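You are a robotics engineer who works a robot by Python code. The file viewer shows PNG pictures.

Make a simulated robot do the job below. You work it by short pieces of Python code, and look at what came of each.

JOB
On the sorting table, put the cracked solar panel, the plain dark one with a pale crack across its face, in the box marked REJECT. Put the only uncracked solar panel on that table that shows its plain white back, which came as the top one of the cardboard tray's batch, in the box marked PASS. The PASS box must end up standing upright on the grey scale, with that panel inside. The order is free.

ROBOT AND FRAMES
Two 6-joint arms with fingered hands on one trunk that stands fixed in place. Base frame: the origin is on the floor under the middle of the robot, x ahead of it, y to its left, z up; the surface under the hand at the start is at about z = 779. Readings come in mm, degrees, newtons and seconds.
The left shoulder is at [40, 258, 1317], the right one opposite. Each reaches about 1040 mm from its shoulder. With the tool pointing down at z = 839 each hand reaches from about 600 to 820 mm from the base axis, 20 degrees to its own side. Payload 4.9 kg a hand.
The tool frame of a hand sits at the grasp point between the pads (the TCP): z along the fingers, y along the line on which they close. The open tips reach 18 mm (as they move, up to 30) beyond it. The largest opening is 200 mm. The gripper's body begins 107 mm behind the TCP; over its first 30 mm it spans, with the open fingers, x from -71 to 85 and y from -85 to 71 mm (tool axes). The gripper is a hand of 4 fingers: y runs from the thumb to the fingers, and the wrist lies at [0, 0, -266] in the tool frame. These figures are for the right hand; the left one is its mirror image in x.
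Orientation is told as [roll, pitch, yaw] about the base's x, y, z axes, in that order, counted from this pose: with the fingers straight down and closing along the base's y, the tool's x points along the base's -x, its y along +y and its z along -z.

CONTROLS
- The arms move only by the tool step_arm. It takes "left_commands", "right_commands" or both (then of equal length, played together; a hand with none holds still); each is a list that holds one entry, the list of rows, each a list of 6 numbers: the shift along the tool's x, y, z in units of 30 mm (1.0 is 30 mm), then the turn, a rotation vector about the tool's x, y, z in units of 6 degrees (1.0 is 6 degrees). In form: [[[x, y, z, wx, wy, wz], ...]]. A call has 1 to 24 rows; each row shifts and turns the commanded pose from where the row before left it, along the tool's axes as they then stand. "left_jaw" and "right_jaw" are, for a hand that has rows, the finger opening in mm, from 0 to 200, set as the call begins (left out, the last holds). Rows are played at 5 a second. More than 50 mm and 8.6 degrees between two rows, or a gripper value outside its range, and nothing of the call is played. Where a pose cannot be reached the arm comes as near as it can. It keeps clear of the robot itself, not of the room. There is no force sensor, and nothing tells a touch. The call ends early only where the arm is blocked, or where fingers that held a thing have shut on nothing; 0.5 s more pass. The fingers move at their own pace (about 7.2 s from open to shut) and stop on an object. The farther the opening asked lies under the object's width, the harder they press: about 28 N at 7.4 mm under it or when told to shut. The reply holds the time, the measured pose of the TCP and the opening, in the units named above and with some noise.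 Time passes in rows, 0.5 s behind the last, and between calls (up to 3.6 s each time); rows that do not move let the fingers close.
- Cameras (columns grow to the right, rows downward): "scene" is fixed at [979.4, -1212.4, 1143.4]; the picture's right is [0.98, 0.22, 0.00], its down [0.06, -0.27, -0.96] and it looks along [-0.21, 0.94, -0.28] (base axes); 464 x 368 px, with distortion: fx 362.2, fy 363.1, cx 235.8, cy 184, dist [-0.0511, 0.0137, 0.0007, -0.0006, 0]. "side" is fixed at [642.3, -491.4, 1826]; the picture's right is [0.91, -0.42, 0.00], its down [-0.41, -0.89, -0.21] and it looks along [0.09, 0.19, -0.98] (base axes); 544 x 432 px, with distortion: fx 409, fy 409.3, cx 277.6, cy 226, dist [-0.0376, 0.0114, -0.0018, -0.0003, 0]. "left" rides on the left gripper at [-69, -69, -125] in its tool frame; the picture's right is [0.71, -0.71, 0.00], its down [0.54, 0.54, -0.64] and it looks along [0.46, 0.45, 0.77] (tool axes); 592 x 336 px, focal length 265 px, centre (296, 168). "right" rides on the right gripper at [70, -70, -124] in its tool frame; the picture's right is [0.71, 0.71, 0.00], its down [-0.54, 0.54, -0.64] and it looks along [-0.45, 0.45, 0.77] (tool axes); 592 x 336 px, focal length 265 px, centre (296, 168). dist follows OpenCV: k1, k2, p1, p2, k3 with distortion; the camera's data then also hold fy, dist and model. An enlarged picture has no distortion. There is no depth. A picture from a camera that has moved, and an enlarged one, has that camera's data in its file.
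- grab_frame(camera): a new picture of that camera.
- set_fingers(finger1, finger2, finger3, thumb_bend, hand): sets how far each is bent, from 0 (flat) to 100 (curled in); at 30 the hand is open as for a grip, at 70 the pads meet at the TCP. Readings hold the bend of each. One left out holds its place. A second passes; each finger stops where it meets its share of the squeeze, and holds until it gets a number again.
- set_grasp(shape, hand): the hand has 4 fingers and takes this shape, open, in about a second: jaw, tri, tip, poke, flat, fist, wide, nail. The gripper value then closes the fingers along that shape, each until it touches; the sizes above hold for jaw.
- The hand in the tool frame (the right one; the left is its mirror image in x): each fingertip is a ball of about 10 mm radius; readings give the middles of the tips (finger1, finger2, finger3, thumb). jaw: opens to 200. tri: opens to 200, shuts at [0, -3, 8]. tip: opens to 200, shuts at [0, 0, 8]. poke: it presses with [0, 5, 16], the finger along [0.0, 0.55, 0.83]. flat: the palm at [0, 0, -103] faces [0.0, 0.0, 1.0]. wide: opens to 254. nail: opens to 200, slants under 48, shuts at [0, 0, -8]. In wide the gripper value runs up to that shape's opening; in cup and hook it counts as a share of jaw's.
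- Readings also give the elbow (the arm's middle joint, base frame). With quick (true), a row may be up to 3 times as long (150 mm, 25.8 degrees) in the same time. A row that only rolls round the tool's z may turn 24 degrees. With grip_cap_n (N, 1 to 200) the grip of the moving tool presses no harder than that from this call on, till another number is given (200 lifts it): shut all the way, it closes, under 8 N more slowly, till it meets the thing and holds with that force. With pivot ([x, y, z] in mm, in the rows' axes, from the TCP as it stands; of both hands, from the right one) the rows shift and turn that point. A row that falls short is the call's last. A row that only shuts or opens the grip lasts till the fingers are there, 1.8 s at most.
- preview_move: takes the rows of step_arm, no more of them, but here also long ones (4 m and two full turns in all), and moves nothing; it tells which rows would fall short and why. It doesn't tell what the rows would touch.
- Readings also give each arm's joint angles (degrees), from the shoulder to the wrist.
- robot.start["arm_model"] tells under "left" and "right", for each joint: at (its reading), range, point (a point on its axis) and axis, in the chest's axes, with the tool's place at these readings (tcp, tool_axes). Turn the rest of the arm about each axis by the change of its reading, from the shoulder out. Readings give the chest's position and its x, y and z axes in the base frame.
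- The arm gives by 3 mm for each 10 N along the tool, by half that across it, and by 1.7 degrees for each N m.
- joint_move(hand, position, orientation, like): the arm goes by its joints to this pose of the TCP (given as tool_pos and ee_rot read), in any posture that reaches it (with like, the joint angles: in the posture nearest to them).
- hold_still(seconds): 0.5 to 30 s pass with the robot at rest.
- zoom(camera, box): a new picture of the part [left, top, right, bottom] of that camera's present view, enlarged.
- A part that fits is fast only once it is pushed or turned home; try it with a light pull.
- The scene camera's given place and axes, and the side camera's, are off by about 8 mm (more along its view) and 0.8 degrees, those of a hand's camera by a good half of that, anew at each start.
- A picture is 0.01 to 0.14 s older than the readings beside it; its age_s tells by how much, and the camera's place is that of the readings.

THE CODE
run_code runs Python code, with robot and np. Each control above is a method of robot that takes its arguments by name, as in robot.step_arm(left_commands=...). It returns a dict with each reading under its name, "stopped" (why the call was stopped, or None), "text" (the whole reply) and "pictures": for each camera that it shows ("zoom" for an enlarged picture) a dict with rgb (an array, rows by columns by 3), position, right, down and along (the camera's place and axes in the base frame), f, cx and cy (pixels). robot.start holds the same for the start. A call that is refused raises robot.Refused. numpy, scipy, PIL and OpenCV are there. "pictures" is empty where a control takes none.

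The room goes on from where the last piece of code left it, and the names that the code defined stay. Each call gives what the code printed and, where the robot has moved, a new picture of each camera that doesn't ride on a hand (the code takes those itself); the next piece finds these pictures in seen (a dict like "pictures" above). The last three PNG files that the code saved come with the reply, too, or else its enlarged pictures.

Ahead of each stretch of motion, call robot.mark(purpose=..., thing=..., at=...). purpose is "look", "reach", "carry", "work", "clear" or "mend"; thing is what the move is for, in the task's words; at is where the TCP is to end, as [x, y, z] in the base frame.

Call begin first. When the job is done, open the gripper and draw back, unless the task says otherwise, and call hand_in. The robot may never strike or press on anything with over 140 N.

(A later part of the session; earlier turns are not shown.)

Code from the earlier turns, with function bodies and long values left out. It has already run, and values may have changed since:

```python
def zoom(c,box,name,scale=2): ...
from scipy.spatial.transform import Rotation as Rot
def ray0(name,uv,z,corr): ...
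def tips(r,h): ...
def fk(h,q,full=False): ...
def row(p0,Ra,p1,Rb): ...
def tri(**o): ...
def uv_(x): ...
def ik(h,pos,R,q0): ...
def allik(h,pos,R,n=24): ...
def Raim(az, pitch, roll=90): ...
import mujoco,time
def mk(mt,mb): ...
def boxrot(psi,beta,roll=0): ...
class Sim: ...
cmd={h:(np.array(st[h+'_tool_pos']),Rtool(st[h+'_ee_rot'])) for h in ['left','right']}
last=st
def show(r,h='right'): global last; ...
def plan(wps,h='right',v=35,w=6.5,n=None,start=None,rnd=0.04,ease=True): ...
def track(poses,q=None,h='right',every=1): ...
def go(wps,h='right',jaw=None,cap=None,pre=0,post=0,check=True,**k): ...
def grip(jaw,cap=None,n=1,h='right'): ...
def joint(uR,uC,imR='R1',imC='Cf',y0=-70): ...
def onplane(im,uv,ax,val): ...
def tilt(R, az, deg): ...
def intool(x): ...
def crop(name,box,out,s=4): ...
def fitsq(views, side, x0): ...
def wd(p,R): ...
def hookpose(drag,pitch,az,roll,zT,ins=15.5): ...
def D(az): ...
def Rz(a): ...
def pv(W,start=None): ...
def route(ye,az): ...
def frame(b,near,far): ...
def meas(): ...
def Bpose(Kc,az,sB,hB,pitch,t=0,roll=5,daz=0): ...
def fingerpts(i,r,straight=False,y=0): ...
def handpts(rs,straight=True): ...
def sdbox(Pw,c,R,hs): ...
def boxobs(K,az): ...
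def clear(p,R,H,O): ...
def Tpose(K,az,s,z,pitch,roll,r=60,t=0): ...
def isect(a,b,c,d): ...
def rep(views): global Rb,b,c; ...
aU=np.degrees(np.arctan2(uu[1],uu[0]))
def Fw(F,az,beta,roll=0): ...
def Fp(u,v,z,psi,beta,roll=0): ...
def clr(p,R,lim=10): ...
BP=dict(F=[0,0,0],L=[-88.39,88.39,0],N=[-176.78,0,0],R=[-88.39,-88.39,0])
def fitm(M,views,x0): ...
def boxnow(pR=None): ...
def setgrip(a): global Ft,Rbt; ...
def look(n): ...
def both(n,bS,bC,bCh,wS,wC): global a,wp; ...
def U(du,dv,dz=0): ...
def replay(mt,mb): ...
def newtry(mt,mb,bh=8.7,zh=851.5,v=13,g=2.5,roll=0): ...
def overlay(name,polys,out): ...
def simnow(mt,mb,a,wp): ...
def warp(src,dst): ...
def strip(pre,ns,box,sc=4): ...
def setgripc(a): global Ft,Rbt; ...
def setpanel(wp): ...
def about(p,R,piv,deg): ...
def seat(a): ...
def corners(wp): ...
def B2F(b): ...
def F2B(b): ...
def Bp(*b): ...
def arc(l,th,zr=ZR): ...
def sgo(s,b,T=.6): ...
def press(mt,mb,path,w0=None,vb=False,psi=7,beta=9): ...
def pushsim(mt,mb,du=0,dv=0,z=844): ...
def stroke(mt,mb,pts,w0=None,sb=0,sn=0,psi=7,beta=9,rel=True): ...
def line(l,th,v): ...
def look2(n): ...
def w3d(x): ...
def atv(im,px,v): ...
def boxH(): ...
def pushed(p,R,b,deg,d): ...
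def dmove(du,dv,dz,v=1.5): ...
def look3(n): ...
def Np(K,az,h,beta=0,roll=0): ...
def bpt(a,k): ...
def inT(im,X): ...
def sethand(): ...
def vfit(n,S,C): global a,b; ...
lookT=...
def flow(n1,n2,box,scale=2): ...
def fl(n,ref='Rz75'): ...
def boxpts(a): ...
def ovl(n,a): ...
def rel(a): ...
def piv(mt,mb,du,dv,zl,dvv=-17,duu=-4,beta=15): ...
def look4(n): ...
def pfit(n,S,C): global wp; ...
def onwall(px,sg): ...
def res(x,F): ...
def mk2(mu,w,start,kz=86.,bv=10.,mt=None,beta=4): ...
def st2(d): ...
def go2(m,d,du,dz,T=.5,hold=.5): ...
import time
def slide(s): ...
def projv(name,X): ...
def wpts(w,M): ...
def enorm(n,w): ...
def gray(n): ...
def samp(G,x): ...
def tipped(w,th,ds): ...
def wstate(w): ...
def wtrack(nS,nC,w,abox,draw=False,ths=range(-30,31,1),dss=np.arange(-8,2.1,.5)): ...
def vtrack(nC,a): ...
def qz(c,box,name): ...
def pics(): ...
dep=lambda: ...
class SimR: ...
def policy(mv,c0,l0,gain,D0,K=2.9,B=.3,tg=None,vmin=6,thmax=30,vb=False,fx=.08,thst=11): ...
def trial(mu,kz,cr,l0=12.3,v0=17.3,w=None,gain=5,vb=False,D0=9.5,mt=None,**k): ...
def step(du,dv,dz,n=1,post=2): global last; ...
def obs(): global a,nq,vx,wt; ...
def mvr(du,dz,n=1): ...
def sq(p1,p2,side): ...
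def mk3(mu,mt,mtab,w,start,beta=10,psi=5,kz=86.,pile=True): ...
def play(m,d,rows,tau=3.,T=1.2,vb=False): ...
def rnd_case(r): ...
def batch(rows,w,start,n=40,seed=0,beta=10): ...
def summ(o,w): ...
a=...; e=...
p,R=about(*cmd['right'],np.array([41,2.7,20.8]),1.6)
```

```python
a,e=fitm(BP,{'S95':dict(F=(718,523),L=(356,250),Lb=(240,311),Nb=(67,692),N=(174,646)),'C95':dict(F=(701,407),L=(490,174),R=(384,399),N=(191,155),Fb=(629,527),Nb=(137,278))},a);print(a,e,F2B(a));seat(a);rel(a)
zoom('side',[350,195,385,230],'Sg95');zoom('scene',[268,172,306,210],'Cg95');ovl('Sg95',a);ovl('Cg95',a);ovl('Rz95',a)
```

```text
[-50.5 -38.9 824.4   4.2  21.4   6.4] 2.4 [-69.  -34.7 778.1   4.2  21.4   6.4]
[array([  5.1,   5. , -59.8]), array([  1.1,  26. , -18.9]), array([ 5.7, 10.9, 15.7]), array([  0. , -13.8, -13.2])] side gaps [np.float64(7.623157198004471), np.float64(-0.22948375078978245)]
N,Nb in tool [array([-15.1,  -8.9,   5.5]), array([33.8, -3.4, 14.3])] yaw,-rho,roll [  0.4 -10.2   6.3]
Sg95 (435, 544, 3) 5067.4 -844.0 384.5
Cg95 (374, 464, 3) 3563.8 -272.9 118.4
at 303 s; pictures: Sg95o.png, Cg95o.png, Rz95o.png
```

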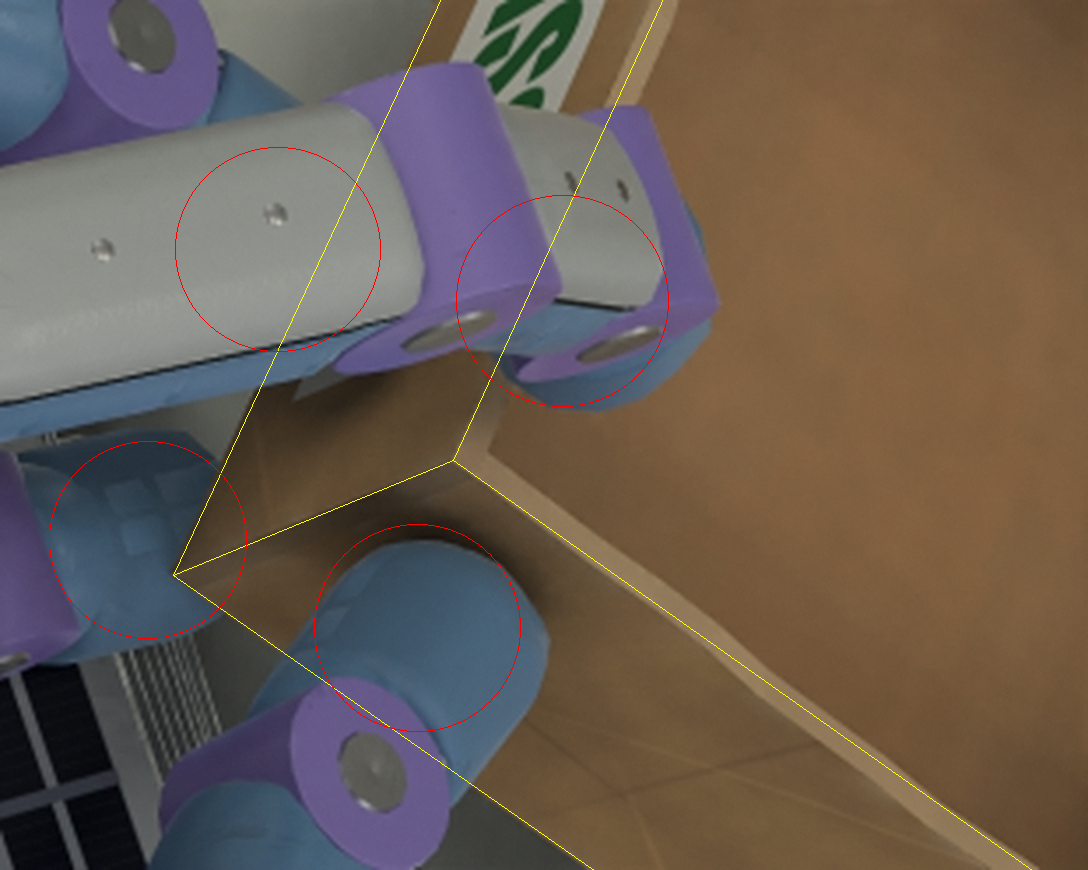

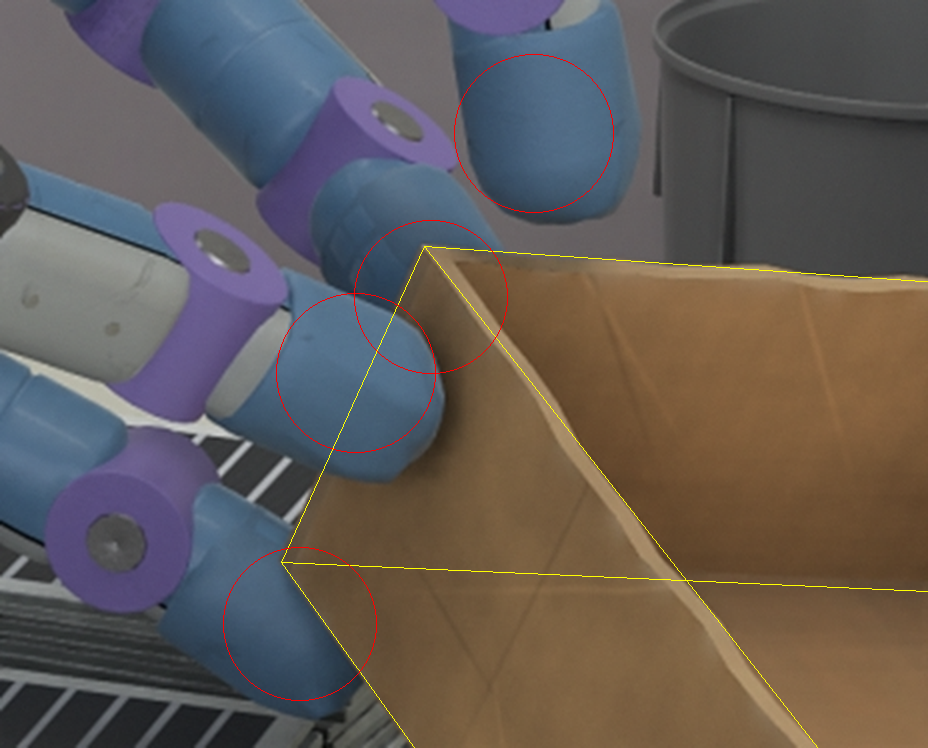

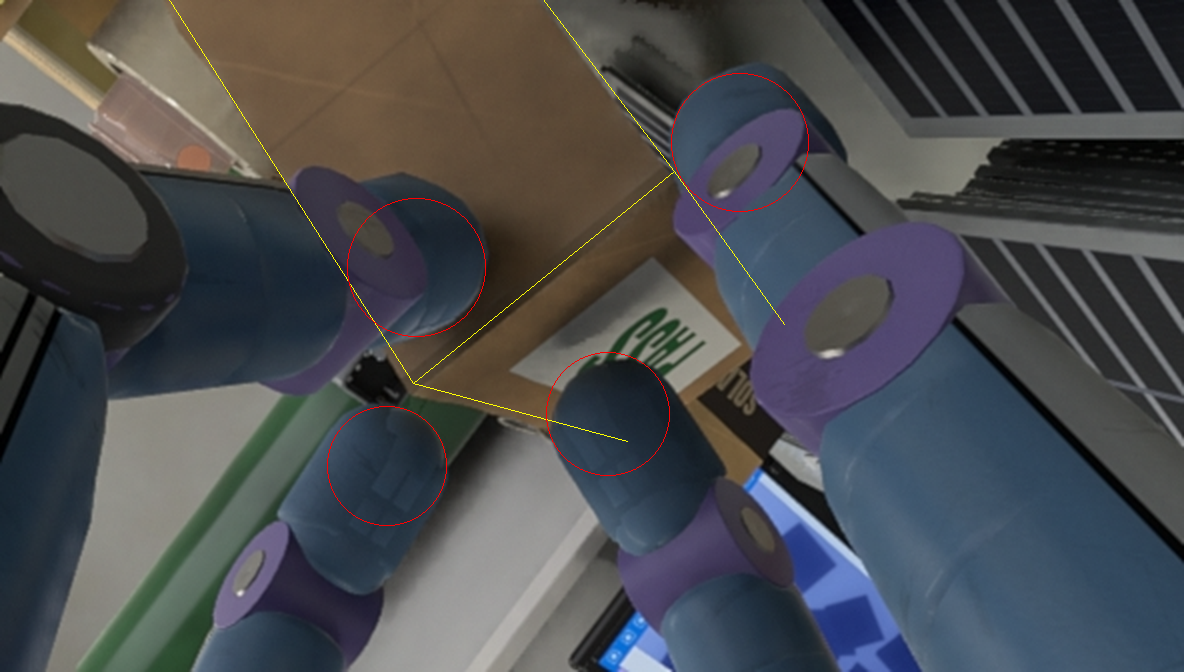

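```python
def mk4(mf,mtab,a,p,R,tp_,off=(0,0,0)):
    hw=.0625;Rb=Rot.from_euler('ZYX',[a[3]+aU,a[4],a[5]],degrees=True);c=(bpt(a,'F')+bpt(a,'Nb'))/2e3;qb=np.roll((Rb*Rot.from_euler('z',45,degrees=True)).as_quat(),1);qh=np.roll(Rot.from_matrix(R).as_quat(),1)
    S=lambda v:' '.join(str(float(x)) for x in v);ph=(p+R@np.array(off))/1e3
    walls=''.join(f'<geom type="box" size="{sx} {sy} .0235" pos="{px} {py} .0015" mass=".0065"/>' for sx,sy,px,py in [(hw,.0015,0,.061),(hw,.0015,0,-.061),(.0015,hw,.061,0),(.0015,hw,-.061,0)])
    fg=''.join(f'<body gravcomp="1" pos="{S(np.array(t)/1e3)}"><joint type="slide" axis="{ax}" stiffness="2500" damping="30"/><geom type="sphere" size=".01" mass=".05" friction="{mf}" contype="2" conaffinity="0"/></body>' for t,ax in zip(tp_,['-1 0 0','0 -1 0','1 0 0','0 1 0']))
    xml=f'''<mujoco><option timestep="0.0005" cone="elliptic" impratio="10" integrator="implicitfast"/><default><geom solref="0.004 1" solimp="0.97 0.995 0.0005" condim="4" friction="0.01 0.0005" conaffinity="3"/></default><worldbody>
<geom type="plane" size="3 3 .1" pos="0 0 {bpt(a,'Fb')[2]/1e3}" friction="{mtab} 0.0005"/><body name="m" mocap="true" pos="{S(ph)}" quat="{S(qh)}"/>
<body pos="{S(c)}" quat="{S(qb)}"><freejoint/>{walls}<geom type="box" size="{hw} {hw} .0015" pos="0 0 -.0235" mass=".018"/></body>
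<body name="h" gravcomp="1" pos="{S(ph)}" quat="{S(qh)}"><freejoint/><inertial pos="0 0 0" mass="2" diaginertia=".02 .02 .02"/>{fg}</body></worldbody><equality><weld body1="m" body2="h" solref="0.004 1" solimp=".99 .999 .001"/></equality></mujoco>'''
    m=mujoco.MjModel.from_xml_string(xml);return m,mujoco.MjData(m)
def st4(d):
    Rb=Rot.from_quat(np.roll(d.qpos[3:7],-1))*Rot.from_euler('z',-45,degrees=True);N_=d.qpos[:3]*1e3+Rb.apply([-88.39,0,25]);T=Rb.inv().apply(d.xpos[4:8]*1e3-N_)
    return np.array([*T[0,:2],*T[2],*Rb.as_euler('ZYX',degrees=True)[1:]])
def mv4(m,d,pR=None,T=.5,hold=.4,fing=None):
    p0=d.mocap_pos[0].copy();R0=Rot.from_quat(np.roll(d.mocap_quat[0],-1));p1,R1=(p0,R0) if pR is None else (pR[0]/1e3,Rot.from_matrix(pR[1]));rv=(R1*R0.inv()).as_rotvec();f0=m.qpos_spring[14:18].copy();f1=f0+(0 if fing is None else np.array(fing)/1e3);n=int(T*400)
    for i in range(n+int(hold*400)):
        x=min(1,(i+1)/n);x=x*x*(3-2*x);d.mocap_pos[0]=p0+(p1-p0)*x;d.mocap_quat[0]=np.roll((Rot.from_rotvec(rv*x)*R0).as_quat(),1);m.qpos_spring[14:18]=f0+(f1-f0)*x;mujoco.mj_step(m,d,5)
    return st4(d)
def hp4(d): return d.mocap_pos[0]*1e3,Rot.from_quat(np.roll(d.mocap_quat[0],-1)).as_matrix()
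def turn(pR,c,ax,deg,sh=(0,0,0)):
    Q=Rot.from_rotvec(np.array(ax)/np.linalg.norm(ax)*np.radians(deg)).as_matrix();return c+Q@(pR[0]-c)+sh,Q@pR[1]
pm,Rm=meas();tp_=np.array(last['right_fingertips']);b1=tips(last,'right')[0];Fb_=bpt(a,'Fb');Rb_=Rot.from_euler('ZYX',[a[3]+aU,a[4],a[5]],degrees=True).as_matrix();fw=D(a[3]+aU)
print('static creep / back-pull test')
for mf,mt in [(.2,.25),(.25,.25),(.3,.25),(.3,.3),(.25,.4),(.4,.4),(.5,.6),(.8,.5)]:
    m,d=mk4(mf,mt,a,pm,Rm,tp_,(0,0,.3));s0=mv4(m,d,T=.1,hold=.1);s1=mv4(m,d,T=.5,hold=.5);s2=mv4(m,d,turn(hp4(d),b1,Rm[:,1],1.6,-.8*fw));print(mf,mt,s0,s1,s2)
```

```text
static creep / back-pull test
0.2 0.25 [ 2.9  3.4  3.9 14.3 15.  21.1 10.1] [-11.4   7.5  16.9   5.7  74.3   0.    0. ] [-12.2   7.5  18.    5.7  73.5   0.    0. ]
0.25 0.25 [ 4.   3.9  4.9 12.5 15.3 21.3  8.3] [ 4.   3.9  4.9 12.5 15.3 21.3  8.3] [ 2.3  3.5  5.6 13.  15.1 21.1  9. ]
0.3 0.25 [ 4.5  4.3  5.2 11.6 15.4 21.4  7.4] [ 4.5  4.3  5.2 11.6 15.4 21.4  7.4] [ 3.   3.8  6.1 12.  15.3 21.2  8. ]
0.3 0.3 [ 4.8  4.4  5.5 11.1 15.5 21.4  6.8] [ 4.8  4.4  5.5 11.1 15.5 21.4  6.8] [ 3.4  4.   6.5 11.2 15.4 21.3  7.2]
0.25 0.4 [ 5.1  4.5  5.7 10.6 15.5 21.5  6.4] [ 5.   4.5  5.7 10.6 15.5 21.5  6.5] [ 4.2  4.4  7.1  9.9 15.5 21.4  5.9]
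0.4 0.4 [ 5.   4.7  5.6 10.7 15.5 21.5  6.4] [ 5.   4.7  5.6 10.7 15.5 21.5  6.4] [ 4.1  4.6  7.  10.  15.5 21.4  5.9]
0.5 0.6 [ 5.1  4.7  5.7 10.5 15.6 21.5  6.3] [ 5.1  4.7  5.7 10.6 15.6 21.5  6.3] [ 4.2  4.6  7.1  9.8 15.6 21.4  5.7]
0.8 0.5 [ 4.9  4.7  5.6 10.8 15.5 21.4  6.4] [ 4.9  4.7  5.6 10.8 15.5 21.4  6.4] [ 3.5  4.4  6.5 10.9 15.5 21.3  6.8]
at 303 s; pictures: none, as the robot has not moved
```

```python
def rescue(mf,mt,deg,er,dth,df2,off=(0,0,1.3),drop=0):
    m,d=mk4(mf,mt,a,pm,Rm,tp_+np.array([[0,0,0],[0,0,0],[0,0,0],[0,-1.3,0]]),off);s0=mv4(m,d,T=.1,hold=.1)
    s1=mv4(m,d,turn(hp4(d),b1,Fb_-b1,deg,np.array(er)@Rz(a[3]+aU).T+[0,0,-drop]),T=.8)
    s2=mv4(m,d,fing=[0,df2,0,dth],T=.4)
    s3=mv4(m,d,fing=[0,0,14,0],T=1.)
    return s0,s1,s2,s3
for deg in (0,-8,-12):
  for er in [(0,0,0),(-1.5,0,0),(0,1.5,0),(2,-1,0)]:
    for mf,mt in [(.25,.25),(.4,.25)]:
        s=rescue(mf,mt,deg,er,4.5,3);print(deg,er,mf,s[0][:4],s[1][:4],s[2][:4],s[3])
```

```text
0 (0, 0, 0) 0.25 [ 6.1  4.8  6.8 10.9] [ 6.   4.8  6.8 10.9] [5.  4.9 5.7 5.1] [ 3.7  5.   4.9  4.7  9.9 20.   1.8]
0 (0, 0, 0) 0.4 [ 6.1  4.9  6.8 10.8] [ 6.1  4.9  6.8 10.8] [5.8 5.7 6.3 3.4] [ 4.7  5.7  5.7  3.3  9.9 20.2  0.1]
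0 (-1.5, 0, 0) 0.25 [ 6.1  4.8  6.8 10.9] [ 4.3  3.8  5.4 13.8] [3.5 4.2 4.5 7.7] [-18.4  33.2   1.9  27.3  61.9   0.    0. ]
0 (-1.5, 0, 0) 0.4 [ 6.1  4.9  6.8 10.8] [ 4.4  4.1  5.5 13.5] [4.2 5.  5.1 6.2] [ 2.8  5.3  4.2  5.8  9.8 19.9  2.4]
0 (0, 1.5, 0) 0.25 [ 6.1  4.8  6.8 10.9] [ 5.9  4.8  6.6 10.9] [5.  4.9 5.7 4.9] [ 3.6  5.1  4.9  4.5  9.9 20.1  1.4]
0 (0, 1.5, 0) 0.4 [ 6.1  4.9  6.8 10.8] [ 6.   4.9  6.7 10.8] [5.7 5.7 6.2 3.4] [ 4.5  5.7  5.6  3.2  9.9 20.2 -0.1]
0 (2, -1, 0) 0.25 [ 6.1  4.8  6.8 10.9] [ 5.9  4.7  6.6 11.5] [4.8 4.8 5.5 5.6] [ 3.4  5.   4.7  5.2  9.9 20.   2.3]
0 (2, -1, 0) 0.4 [ 6.1  4.9  6.8 10.8] [ 6.1  4.8  6.8 11.1] [5.7 5.7 6.2 3.7] [ 4.6  5.7  5.6  3.6  9.9 20.2  0.5]
-8 (0, 0, 0) 0.25 [ 6.1  4.8  6.8 10.9] [ 5.9  4.7  6.7 11.1] [5.6 5.4 6.2 3.8] [ 4.4  5.3  5.5  3.6  9.9 20.4 -7.5]
-8 (0, 0, 0) 0.4 [ 6.1  4.9  6.8 10.8] [ 6.1  4.9  6.8 10.8] [6.  6.  6.4 2.6] [ 4.9  5.9  5.9  2.9  9.9 20.5 -8.5]
-8 (-1.5, 0, 0) 0.25 [ 6.1  4.8  6.8 10.9] [ 4.4  3.6  5.4 13.9] [4.2 4.5 5.1 6.4] [ 2.7  4.9  4.1  5.9  9.8 20.2 -5.3]
-8 (-1.5, 0, 0) 0.4 [ 6.1  4.9  6.8 10.8] [ 4.4  3.9  5.5 13.6] [4.4 5.  5.2 5.9] [ 3.1  5.3  4.4  5.4  9.8 20.2 -6. ]
-8 (0, 1.5, 0) 0.25 [ 6.1  4.8  6.8 10.9] [ 5.9  4.7  6.5 11.1] [5.6 5.7 6.  2.3] [ 4.3  5.3  5.4  3.6  9.9 20.4 -7.7]
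-8 (0, 1.5, 0) 0.4 [ 6.1  4.9  6.8 10.8] [ 6.   4.8  6.6 10.8] [6.  6.4 6.2 0.1] [  4.5   6.5   5.3  -2.6   9.9  20.4 -14.8]
-8 (2, -1, 0) 0.25 [ 6.1  4.8  6.8 10.9] [ 5.8  4.7  6.7 11.4] [5.6 5.4 6.2 4. ] [ 4.3  5.3  5.5  3.8  9.9 20.4 -7.2]
-8 (2, -1, 0) 0.4 [ 6.1  4.9  6.8 10.8] [ 6.   4.8  6.8 11.1] [5.9 5.9 6.5 3.1] [ 4.8  5.8  5.9  3.1  9.9 20.5 -8.2]
-12 (0, 0, 0) 0.25 [ 6.1  4.8  6.8 10.9] [ 5.9  4.6  6.6 11.2] [-12.9   7.8   7.9  10.1] [-10.1  13.3  11.9  21.7  60.9   0.    0. ]
-12 (0, 0, 0) 0.4 [ 6.1  4.9  6.8 10.8] [ 6.   4.8  6.8 10.9] [ 5.3  7.6  5.6 -4.7] [  4.1   7.2   4.7  -3.6   9.9  20.5 -20. ]
-12 (-1.5, 0, 0) 0.25 [ 6.1  4.8  6.8 10.9] [ 4.3  3.5  5.4 13.9] [-7.8 16.6 22.5 26.9] [-8.3 16.2 13.9 24.  60.9  0.   0. ]
-12 (-1.5, 0, 0) 0.4 [ 6.1  4.9  6.8 10.8] [ 4.4  3.8  5.5 13.6] [ 1.   8.   2.3 -8.6] [-9.4 14.9 13.4 21.  60.9  0.   0. ]
-12 (0, 1.5, 0) 0.25 [ 6.1  4.8  6.8 10.9] [ 5.8  4.6  6.4 11.2] [-13.6   6.1   4.7   6.7] [-10.9  12.3  11.   21.1  60.9   0.    0. ]
-12 (0, 1.5, 0) 0.4 [ 6.1  4.9  6.8 10.8] [ 6.   4.8  6.6 10.9] [ 4.9  7.8  5.  -5.9] [  3.6   7.5   4.2  -4.7   9.9  20.5 -21.4]
-12 (2, -1, 0) 0.25 [ 6.1  4.8  6.8 10.9] [ 5.8  4.6  6.7 11.4] [-12.2   9.7  11.2  14. ] [-9.8 14.1 12.3 22.2 60.9  0.   0. ]
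-12 (2, -1, 0) 0.4 [ 6.1  4.9  6.8 10.8] [ 6.   4.8  6.8 11.1] [ 5.3  7.5  5.7 -4.5] [  4.1   7.2   4.8  -3.3   9.9  20.5 -19.6]
at 303 s; pictures: none, as the robot has not moved
```

```python
def close3(m,d,Pn=10,mx=30):
    for i in range(int(mx/.05)):
        if (m.qpos_spring[16]-d.qpos[16])*2500<Pn: m.qpos_spring[16]+=5e-5
        mujoco.mj_step(m,d,7)
    return st4(d)
def resc2(c,pt,rl,dth,r,vb=False,mx=24):
    mf=r.choice([.24,.27,.3,.4]);mt=r.choice([.25,.27,.3]);off=(0,r.normal()*.4,r.uniform(.4,1.8))
    m,d=mk4(mf,mt,a,pm,Rm,tp_+np.array([[0,0,0],[0,0,0],[0,0,0],[0,-off[2]-off[1],0]]),off);s0=mv4(m,d,T=.05,hold=.1)
    q=turn(hp4(d),b1,Rb_@[rl,pt,1e-9],np.hypot(rl,pt));q=turn(q,b1,Fb_-b1,c,np.array([r.uniform(0,3),r.normal(),r.normal()*.7])@Rz(a[3]+aU).T)
    s1=mv4(m,d,q,T=.8,hold=.2);s2=mv4(m,d,fing=[0,0,0,dth],T=.4,hold=.2) if dth else s1;s3=close3(m,d,mx=mx)
    if vb: print(mf,mt,s0[:4],s1[:4],s2[:4],s3)
    return s3
t0=time.time();RS=[]
for c in (0,-5,-9):
  for pt,rl,dth in [(0,0,5.2),(3,0,2.6),(3,3,2.6),(4,4,0),(6,0,0),(6,3,0),(6,6,0),(9,4,0),(9,9,0),(12,8,0),(12,12,0)]:
    r=np.random.default_rng(1);o=np.array([resc2(c,pt,rl,dth,r) for _ in range(10)]);mg=(o[:,0]-np.abs(o[:,1]))/2**.5
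    print(c,pt,rl,dth,'fell',(o[:,5]<10).sum(),'margin',np.percentile(mg,[0,50,100]),np.median(o,0))
print(time.time()-t0)
```

```text
0 0 0 5.2 fell 0 margin [-2.2 -0.9 -0.2] [ 4.2  5.5  5.3  2.6  9.9 20.1 -0.5]
0 3 0 2.6 fell 6 margin [-47.4 -25.5  -1.5] [-8.2 27.4  6.7 22.4 52.1  0.   0. ]
0 3 3 2.6 fell 6 margin [-40.3 -20.6  -2. ] [-5.6 20.   7.  15.8 51.9  0.   0. ]
0 4 4 0 fell 10 margin [-34.8 -14.2 -11.3] [-7.7 12.8  9.7  6.2 52.1  0.   0. ]
0 6 0 0 fell 10 margin [-43.9 -13.9 -12.8] [-9.5  9.8 11.   7.  51.7  0.   0. ]
0 6 3 0 fell 10 margin [-15.9 -12.5 -11.9] [-10.2   7.2  10.7   2.3  51.4   0.    0. ]
0 6 6 0 fell 10 margin [-11.7 -11.  -10.5] [-10.7   5.   10.2  -2.2  51.1   0.    0. ]
0 9 4 0 fell 10 margin [-13.2 -12.3 -12. ] [-10.5   6.9  12.8   1.1  50.1   0.    0. ]
0 9 9 0 fell 10 margin [-11.2 -10.8 -10.1] [-10.4   4.5  12.8  -5.3  49.4   0.    0. ]
0 12 8 0 fell 10 margin [-12.3 -11.5 -11.2] [-10.6   5.7  15.   -3.3  48.3   0.    0. ]
0 12 12 0 fell 10 margin [-11.1 -10.6 -10. ] [-10.7   4.2  14.9  -8.1  47.5   0.    0. ]
-5 0 0 5.2 fell 0 margin [-1.9 -0.8 -0.1] [ 4.5  5.6  5.5  2.1  9.9 20.4 -6. ]
-5 3 0 2.6 fell 1 margin [-20.1  -2.1  -1.1] [ 2.2  5.2  7.5  5.2  9.9 20.  -3.3]
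-5 3 3 2.6 fell 5 margin [-50.2  -8.8  -1.3] [-3.8  8.7  7.3  8.1 31.1  9.8  0. ]
-5 4 4 0 fell 8 margin [-43.4 -18.2  -1.7] [-6.5 18.7 11.6 15.5 52.2  0.   0. ]
-5 6 0 0 fell 9 margin [-42.9 -19.5  -1.9] [-5.5 25.5 12.  23.6 51.7  0.   0. ]
-5 6 3 0 fell 9 margin [-20.9 -14.4  -2.2] [-9.4 10.5 11.2  9.5 51.5  0.   0. ]
-5 6 6 0 fell 10 margin [-25.6 -13.4 -12.4] [-9.8  8.6 11.2  5.2 51.5  0.   0. ]
-5 9 4 0 fell 9 margin [-14.7 -13.8  -2.7] [-10.3   9.2  13.2   7.4  50.3   0.    0. ]
-5 9 9 0 fell 10 margin [-13.  -12.4 -11.9] [-10.6   7.   12.8   1.1  50.1   0.    0. ]
-5 12 8 0 fell 10 margin [-13.8 -13.1 -12.3] [-10.7   7.8  15.1   2.7  48.8   0.    0. ]
-5 12 12 0 fell 10 margin [-12.7 -12.1 -11. ] [-10.8   6.1  14.9  -2.3  48.4   0.    0. ]
-9 0 0 5.2 fell 9 margin [-19.  -16.7  -5. ] [-7.6 14.6  7.  18.  53.2  0.   0. ]
-9 3 0 2.6 fell 5 margin [-50.1  -8.8  -1.1] [-0.4 11.4  8.3 12.7 30.9 10.1 -3.3]
-9 3 3 2.6 fell 1 margin [-23.  -2.  -1.] [ 2.4  5.2  7.7  5.   9.9 20.1 -4.5]
-9 4 4 0 fell 7 margin [-42.5 -30.2  -1.1] [-5.  37.8 11.4 35.1 52.   0.   0. ]
-9 6 0 0 fell 6 margin [-34.7 -16.5  -2.5] [-3.2 16.8 11.6 20.2 50.7  0.   0. ]
-9 6 3 0 fell 7 margin [-31.6 -16.7  -1.8] [-3.1 16.1 13.7 17.6 51.2  0.   0. ]
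-9 6 6 0 fell 9 margin [-27.  -15.   -2.1] [-9.2 11.  11.4 10.7 51.5  0.   0. ]
-9 9 4 0 fell 9 margin [-16.  -15.2  -2.2] [-9.3 11.6 14.  12.6 50.2  0.   0. ]
-9 9 9 0 fell 10 margin [-15.8 -13.7 -13.3] [-10.1   9.4  13.5   6.6  50.3   0.    0. ]
-9 12 8 0 fell 10 margin [-16.7 -13.9 -13.4] [-10.2   9.6  15.7   7.5  49.    0.    0. ]
-9 12 12 0 fell 10 margin [-13.5 -13.  -12.3] [-10.2   8.2  15.6   2.9  48.8   0.    0. ]
60.172083616256714
at 303 s; pictures: none, as the robot has not moved
```

```python
show(robot.set_fingers(thumb_bend=67.1,hand='right'))
lookT(96)
```

```text
t 303.9 stop None pos [907.5, -343.7, 878.9] rot [-0.3, -58.4, -7.5] gap 32.2 bend [53.0, 66.0, 60.0, 67.0]
  q [35.9, 5.0, 0.0, 56.1, 6.6, -39.5, -71.0] tips [[41.9, 2.7, 20.8], [0.4, 19.0, 9.2], [-32.7, 0.2, 8.1], [0.4, -18.0, 7.7]]
  cmd [ 905.9 -343.8  877.3] [  0.2 -58.3  -7.8]
Rz96 (336, 592, 3) 523.0 258.5 233.1
S96 (435, 544, 3) 1998.6 -334.7 384.0
C96 (374, 464, 3) 1384.0 -92.7 75.3
at 304 s; pictures: scene, side, Rz96.png, S96.png, C96.png
```

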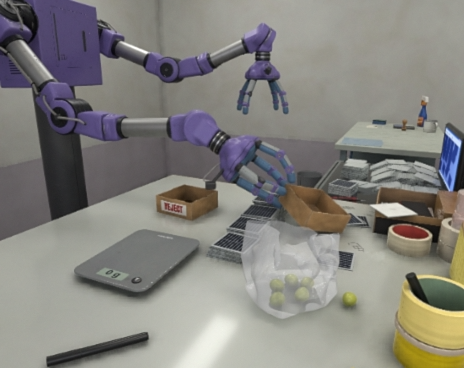

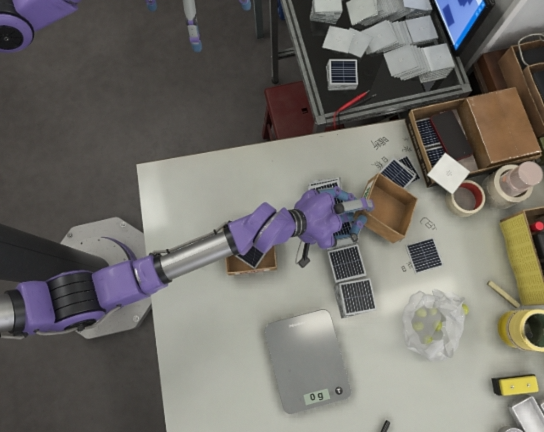

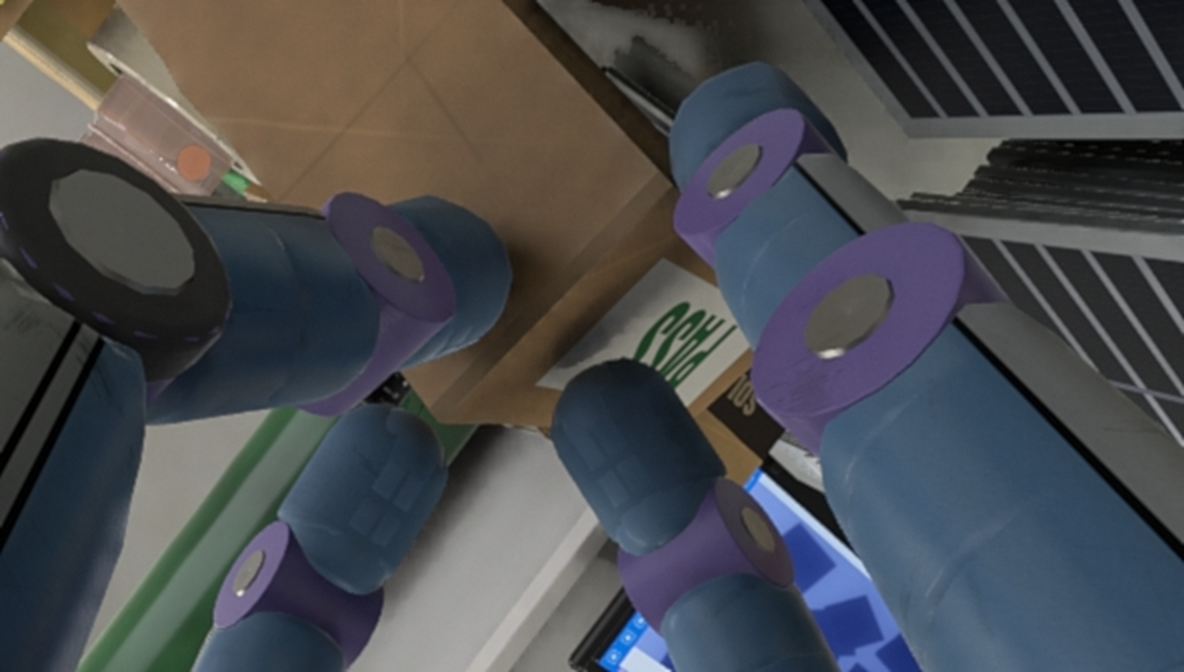

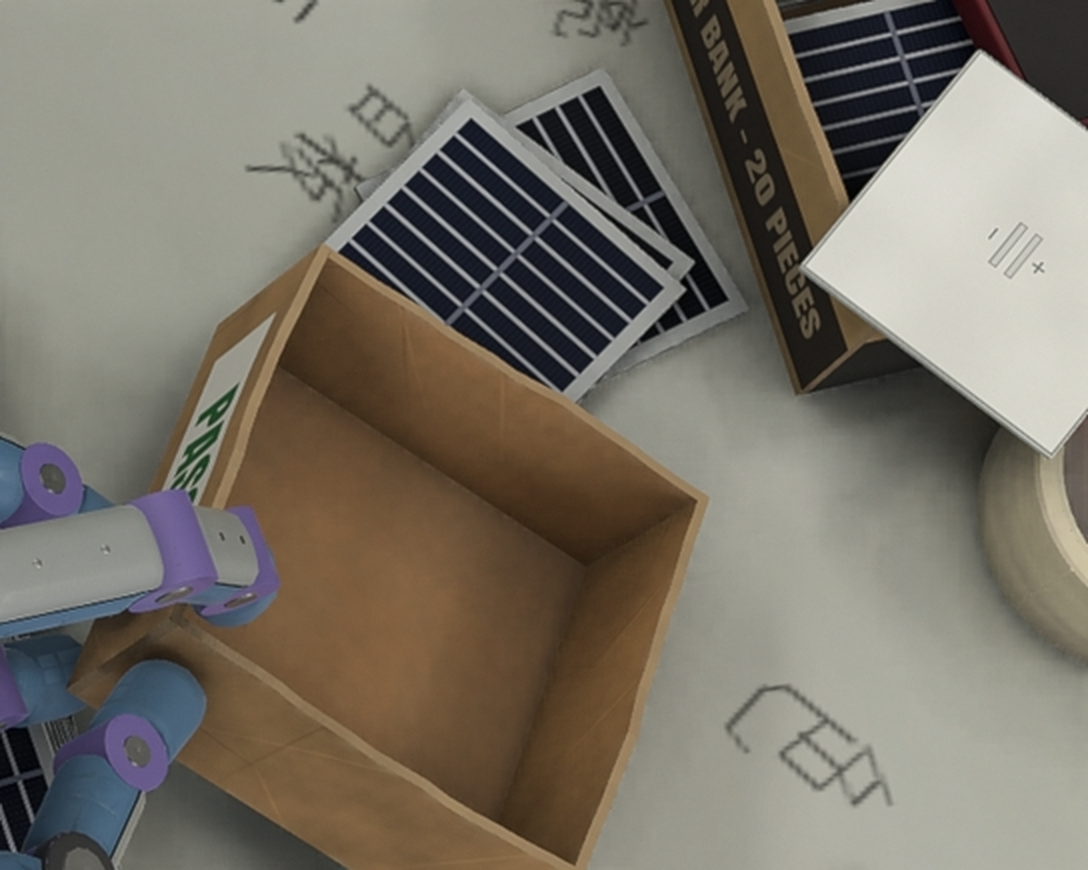

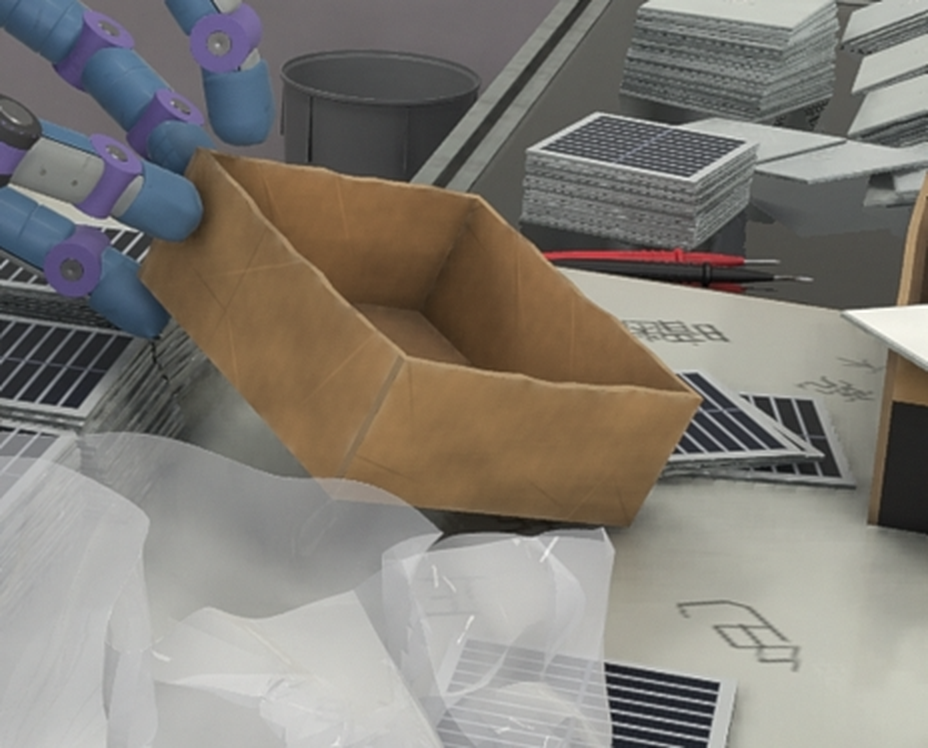

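```python
a,e=fitm(BP,{'S96':dict(F=(711,498),L=(325,245),Lb=(218,325),Nb=(67,689)),'C96':dict(F=(703,397),L=(478,195),R=(403,356),N=(196,148),Fb=(630,527),Nb=(138,277))},a);print(a,e,F2B(a));seat(a);rel(a)
ovl('Rz96',a)
```

```text
[-50.6 -32.7 825.2   4.   21.4  -1.1] 2.2 [-68.7 -34.9 778.7   4.   21.4  -1.1]
[array([  5. ,   5.9, -59.6]), array([  1. ,  21.4, -16.4]), array([ 5.7,  2. , 16.1]), array([ -0.6, -15.6, -16.8])] side gaps [np.float64(4.47420613839507), np.float64(1.4585152369312286)]
N,Nb in tool [array([-15.9,  -2.1,   5.4]), array([33.3, -3.1, 14.3])] yaw,-rho,roll [  0.2 -10.2  -1.1]
at 304 s; pictures: Rz96o.png
```

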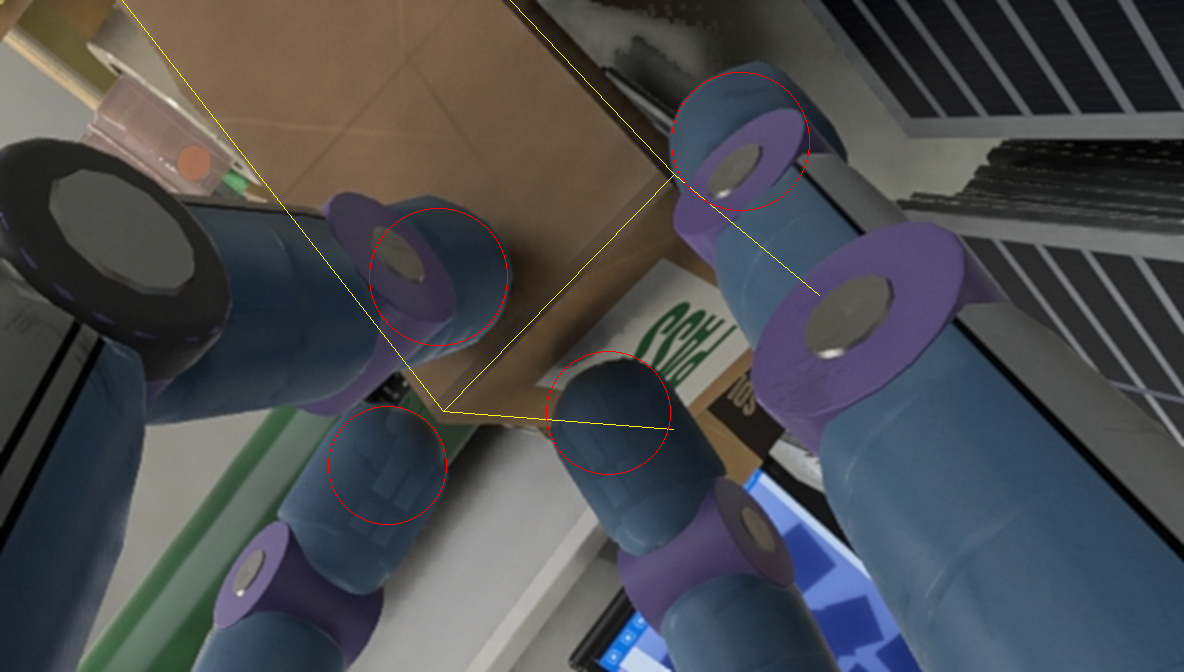

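```python
show(robot.set_fingers(finger3=65.0,hand='right'));show(robot.hold_still(seconds=.5))
lookT(97)
```

```text
t 305.1 stop None pos [907.5, -343.7, 878.7] rot [-0.3, -58.4, -7.5] gap 35.8 bend [51.0, 66.0, 67.0, 67.0]
  q [36.0, 5.0, 0.0, 56.1, 6.6, -39.6, -71.0] tips [[45.3, 2.8, 21.1], [0.4, 19.0, 9.2], [-19.0, 0.0, 7.4], [0.4, -18.0, 7.7]]
  cmd [ 905.9 -343.8  877.3] [  0.2 -58.3  -7.8]
t 305.6 stop None pos [907.6, -343.7, 878.9] rot [-0.3, -58.4, -7.5] gap 36.1 bend [51.0, 66.0, 67.0, 67.0]
  q [36.0, 5.0, 0.0, 56.1, 6.6, -39.6, -71.0] tips [[45.3, 2.8, 21.1], [0.4, 19.0, 9.2], [-19.0, 0.0, 7.4], [0.4, -18.0, 7.7]]
  cmd [ 905.9 -343.8  877.3] [  0.2 -58.3  -7.8]
Rz97 (336, 592, 3) 523.0 258.5 233.1
S97 (435, 544, 3) 1998.6 -334.7 384.0
C97 (374, 464, 3) 1384.0 -92.7 75.3
at 306 s; pictures: scene, side, Rz97.png, S97.png, C97.png
```

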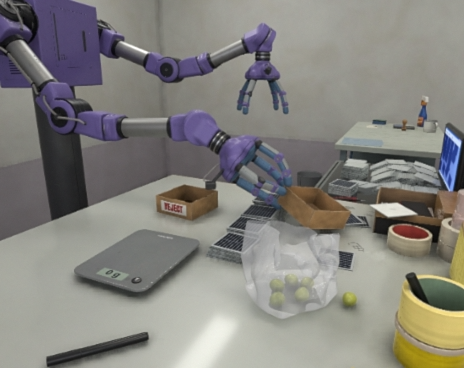

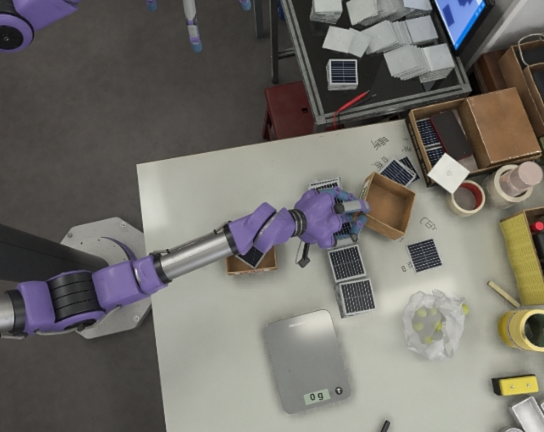

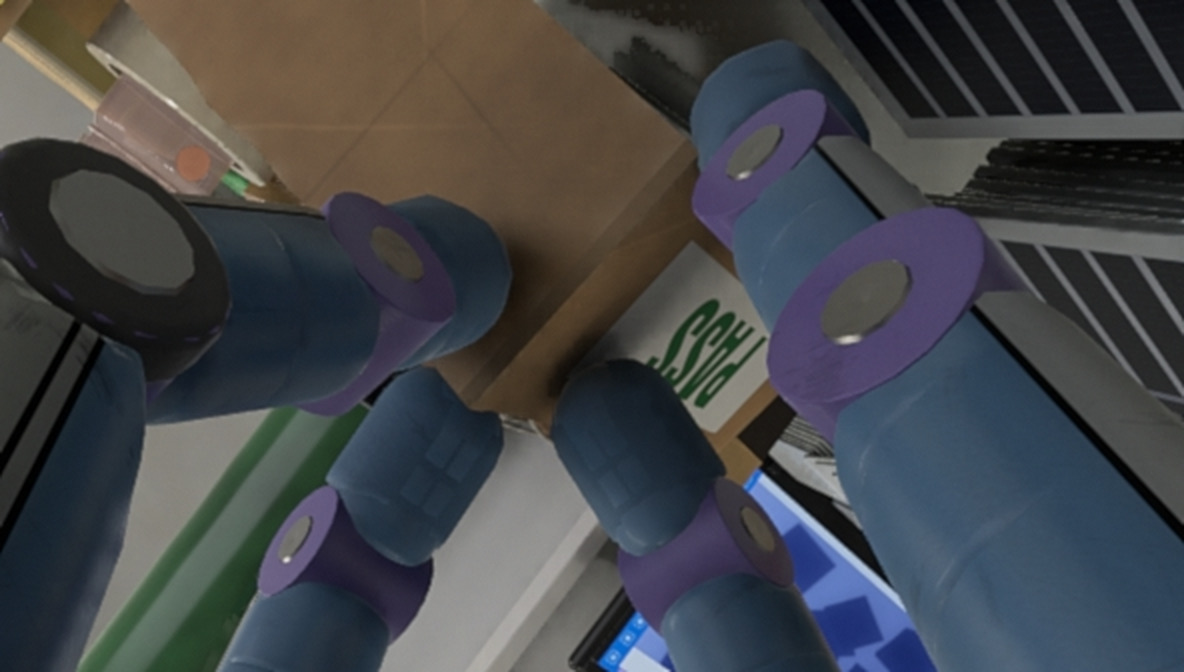

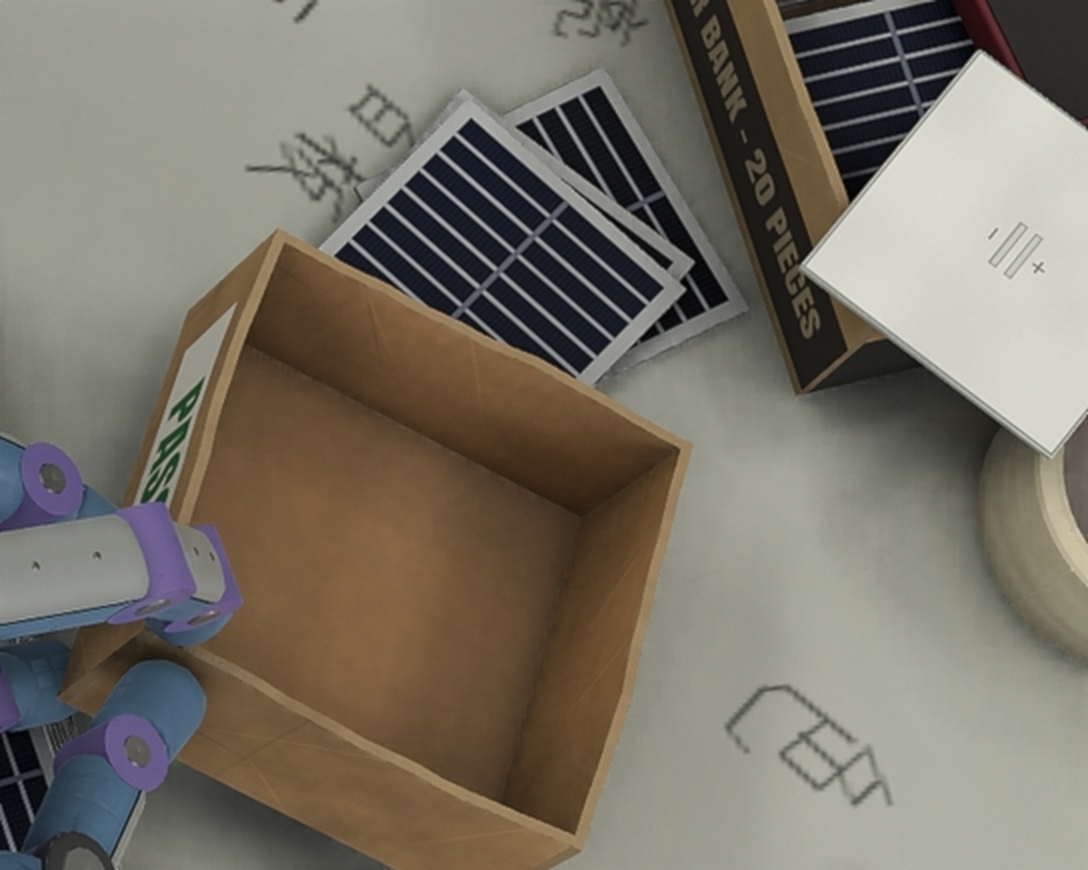

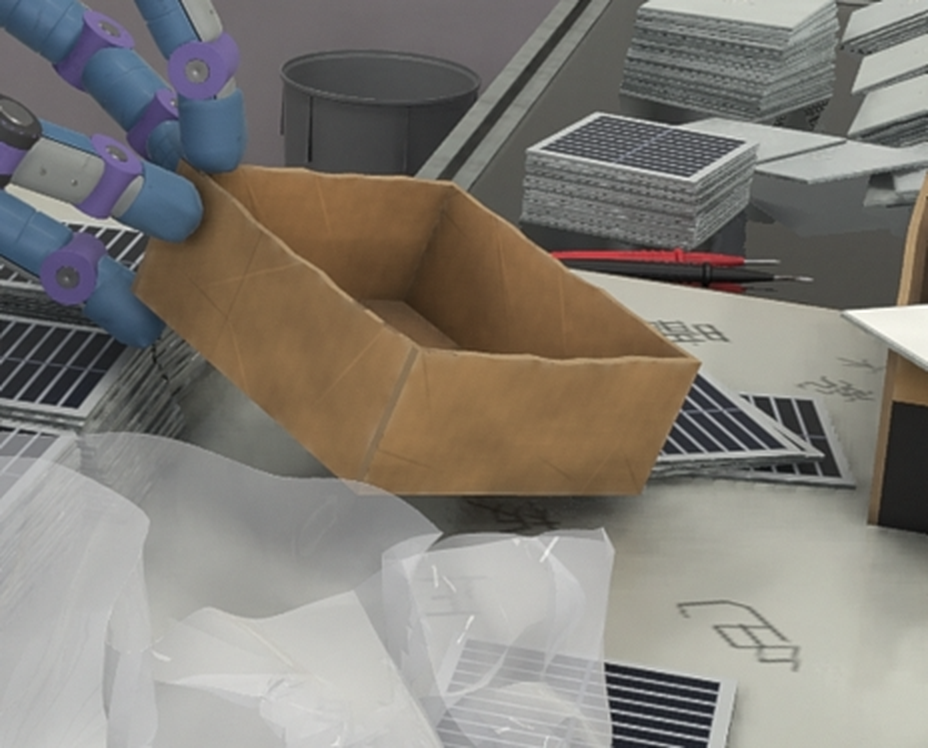

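```python
a,e=fitm(BP,{'S97':dict(F=(692,445),L=(277,229),Lb=(189,314),Nb=(58,694),R=(583,849)),'C97':dict(F=(701,362),L=(452,182),R=(418,348),N=(183,162),Fb=(639,493),Nb=(133,290))},a);print(a,e,F2B(a));seat(a);rel(a)
zoom('scene',[268,172,306,210],'Cg97');zoom('right',[270,45,370,105],'Rg97');ovl('Rz97',a)
```

```text
[-53.3 -18.8 831.8   8.5  17.6  -0.9] 4.2 [-68.1 -21.8 784.1   8.5  17.6  -0.9]
[array([  4.4,   5.9, -57.2]), array([  4.9,  20.4, -10.2]), array([6.4, 0.5, 8.3]), array([  0.6, -16.4, -11.2])] side gaps [np.float64(0.9327206889674251), np.float64(1.1689862930344415)]
N,Nb in tool [array([-9.4, -1.3,  3.3]), array([39. , -3.2, 15.5])] yaw,-rho,roll [  4.6 -13.9  -3.3]
Cg97 (374, 464, 3) 3563.8 -272.9 118.4
Rg97 (336, 592, 3) 1484.1 161.6 688.8
at 306 s; pictures: Cg97.png, Rg97.png, Rz97o.png
```

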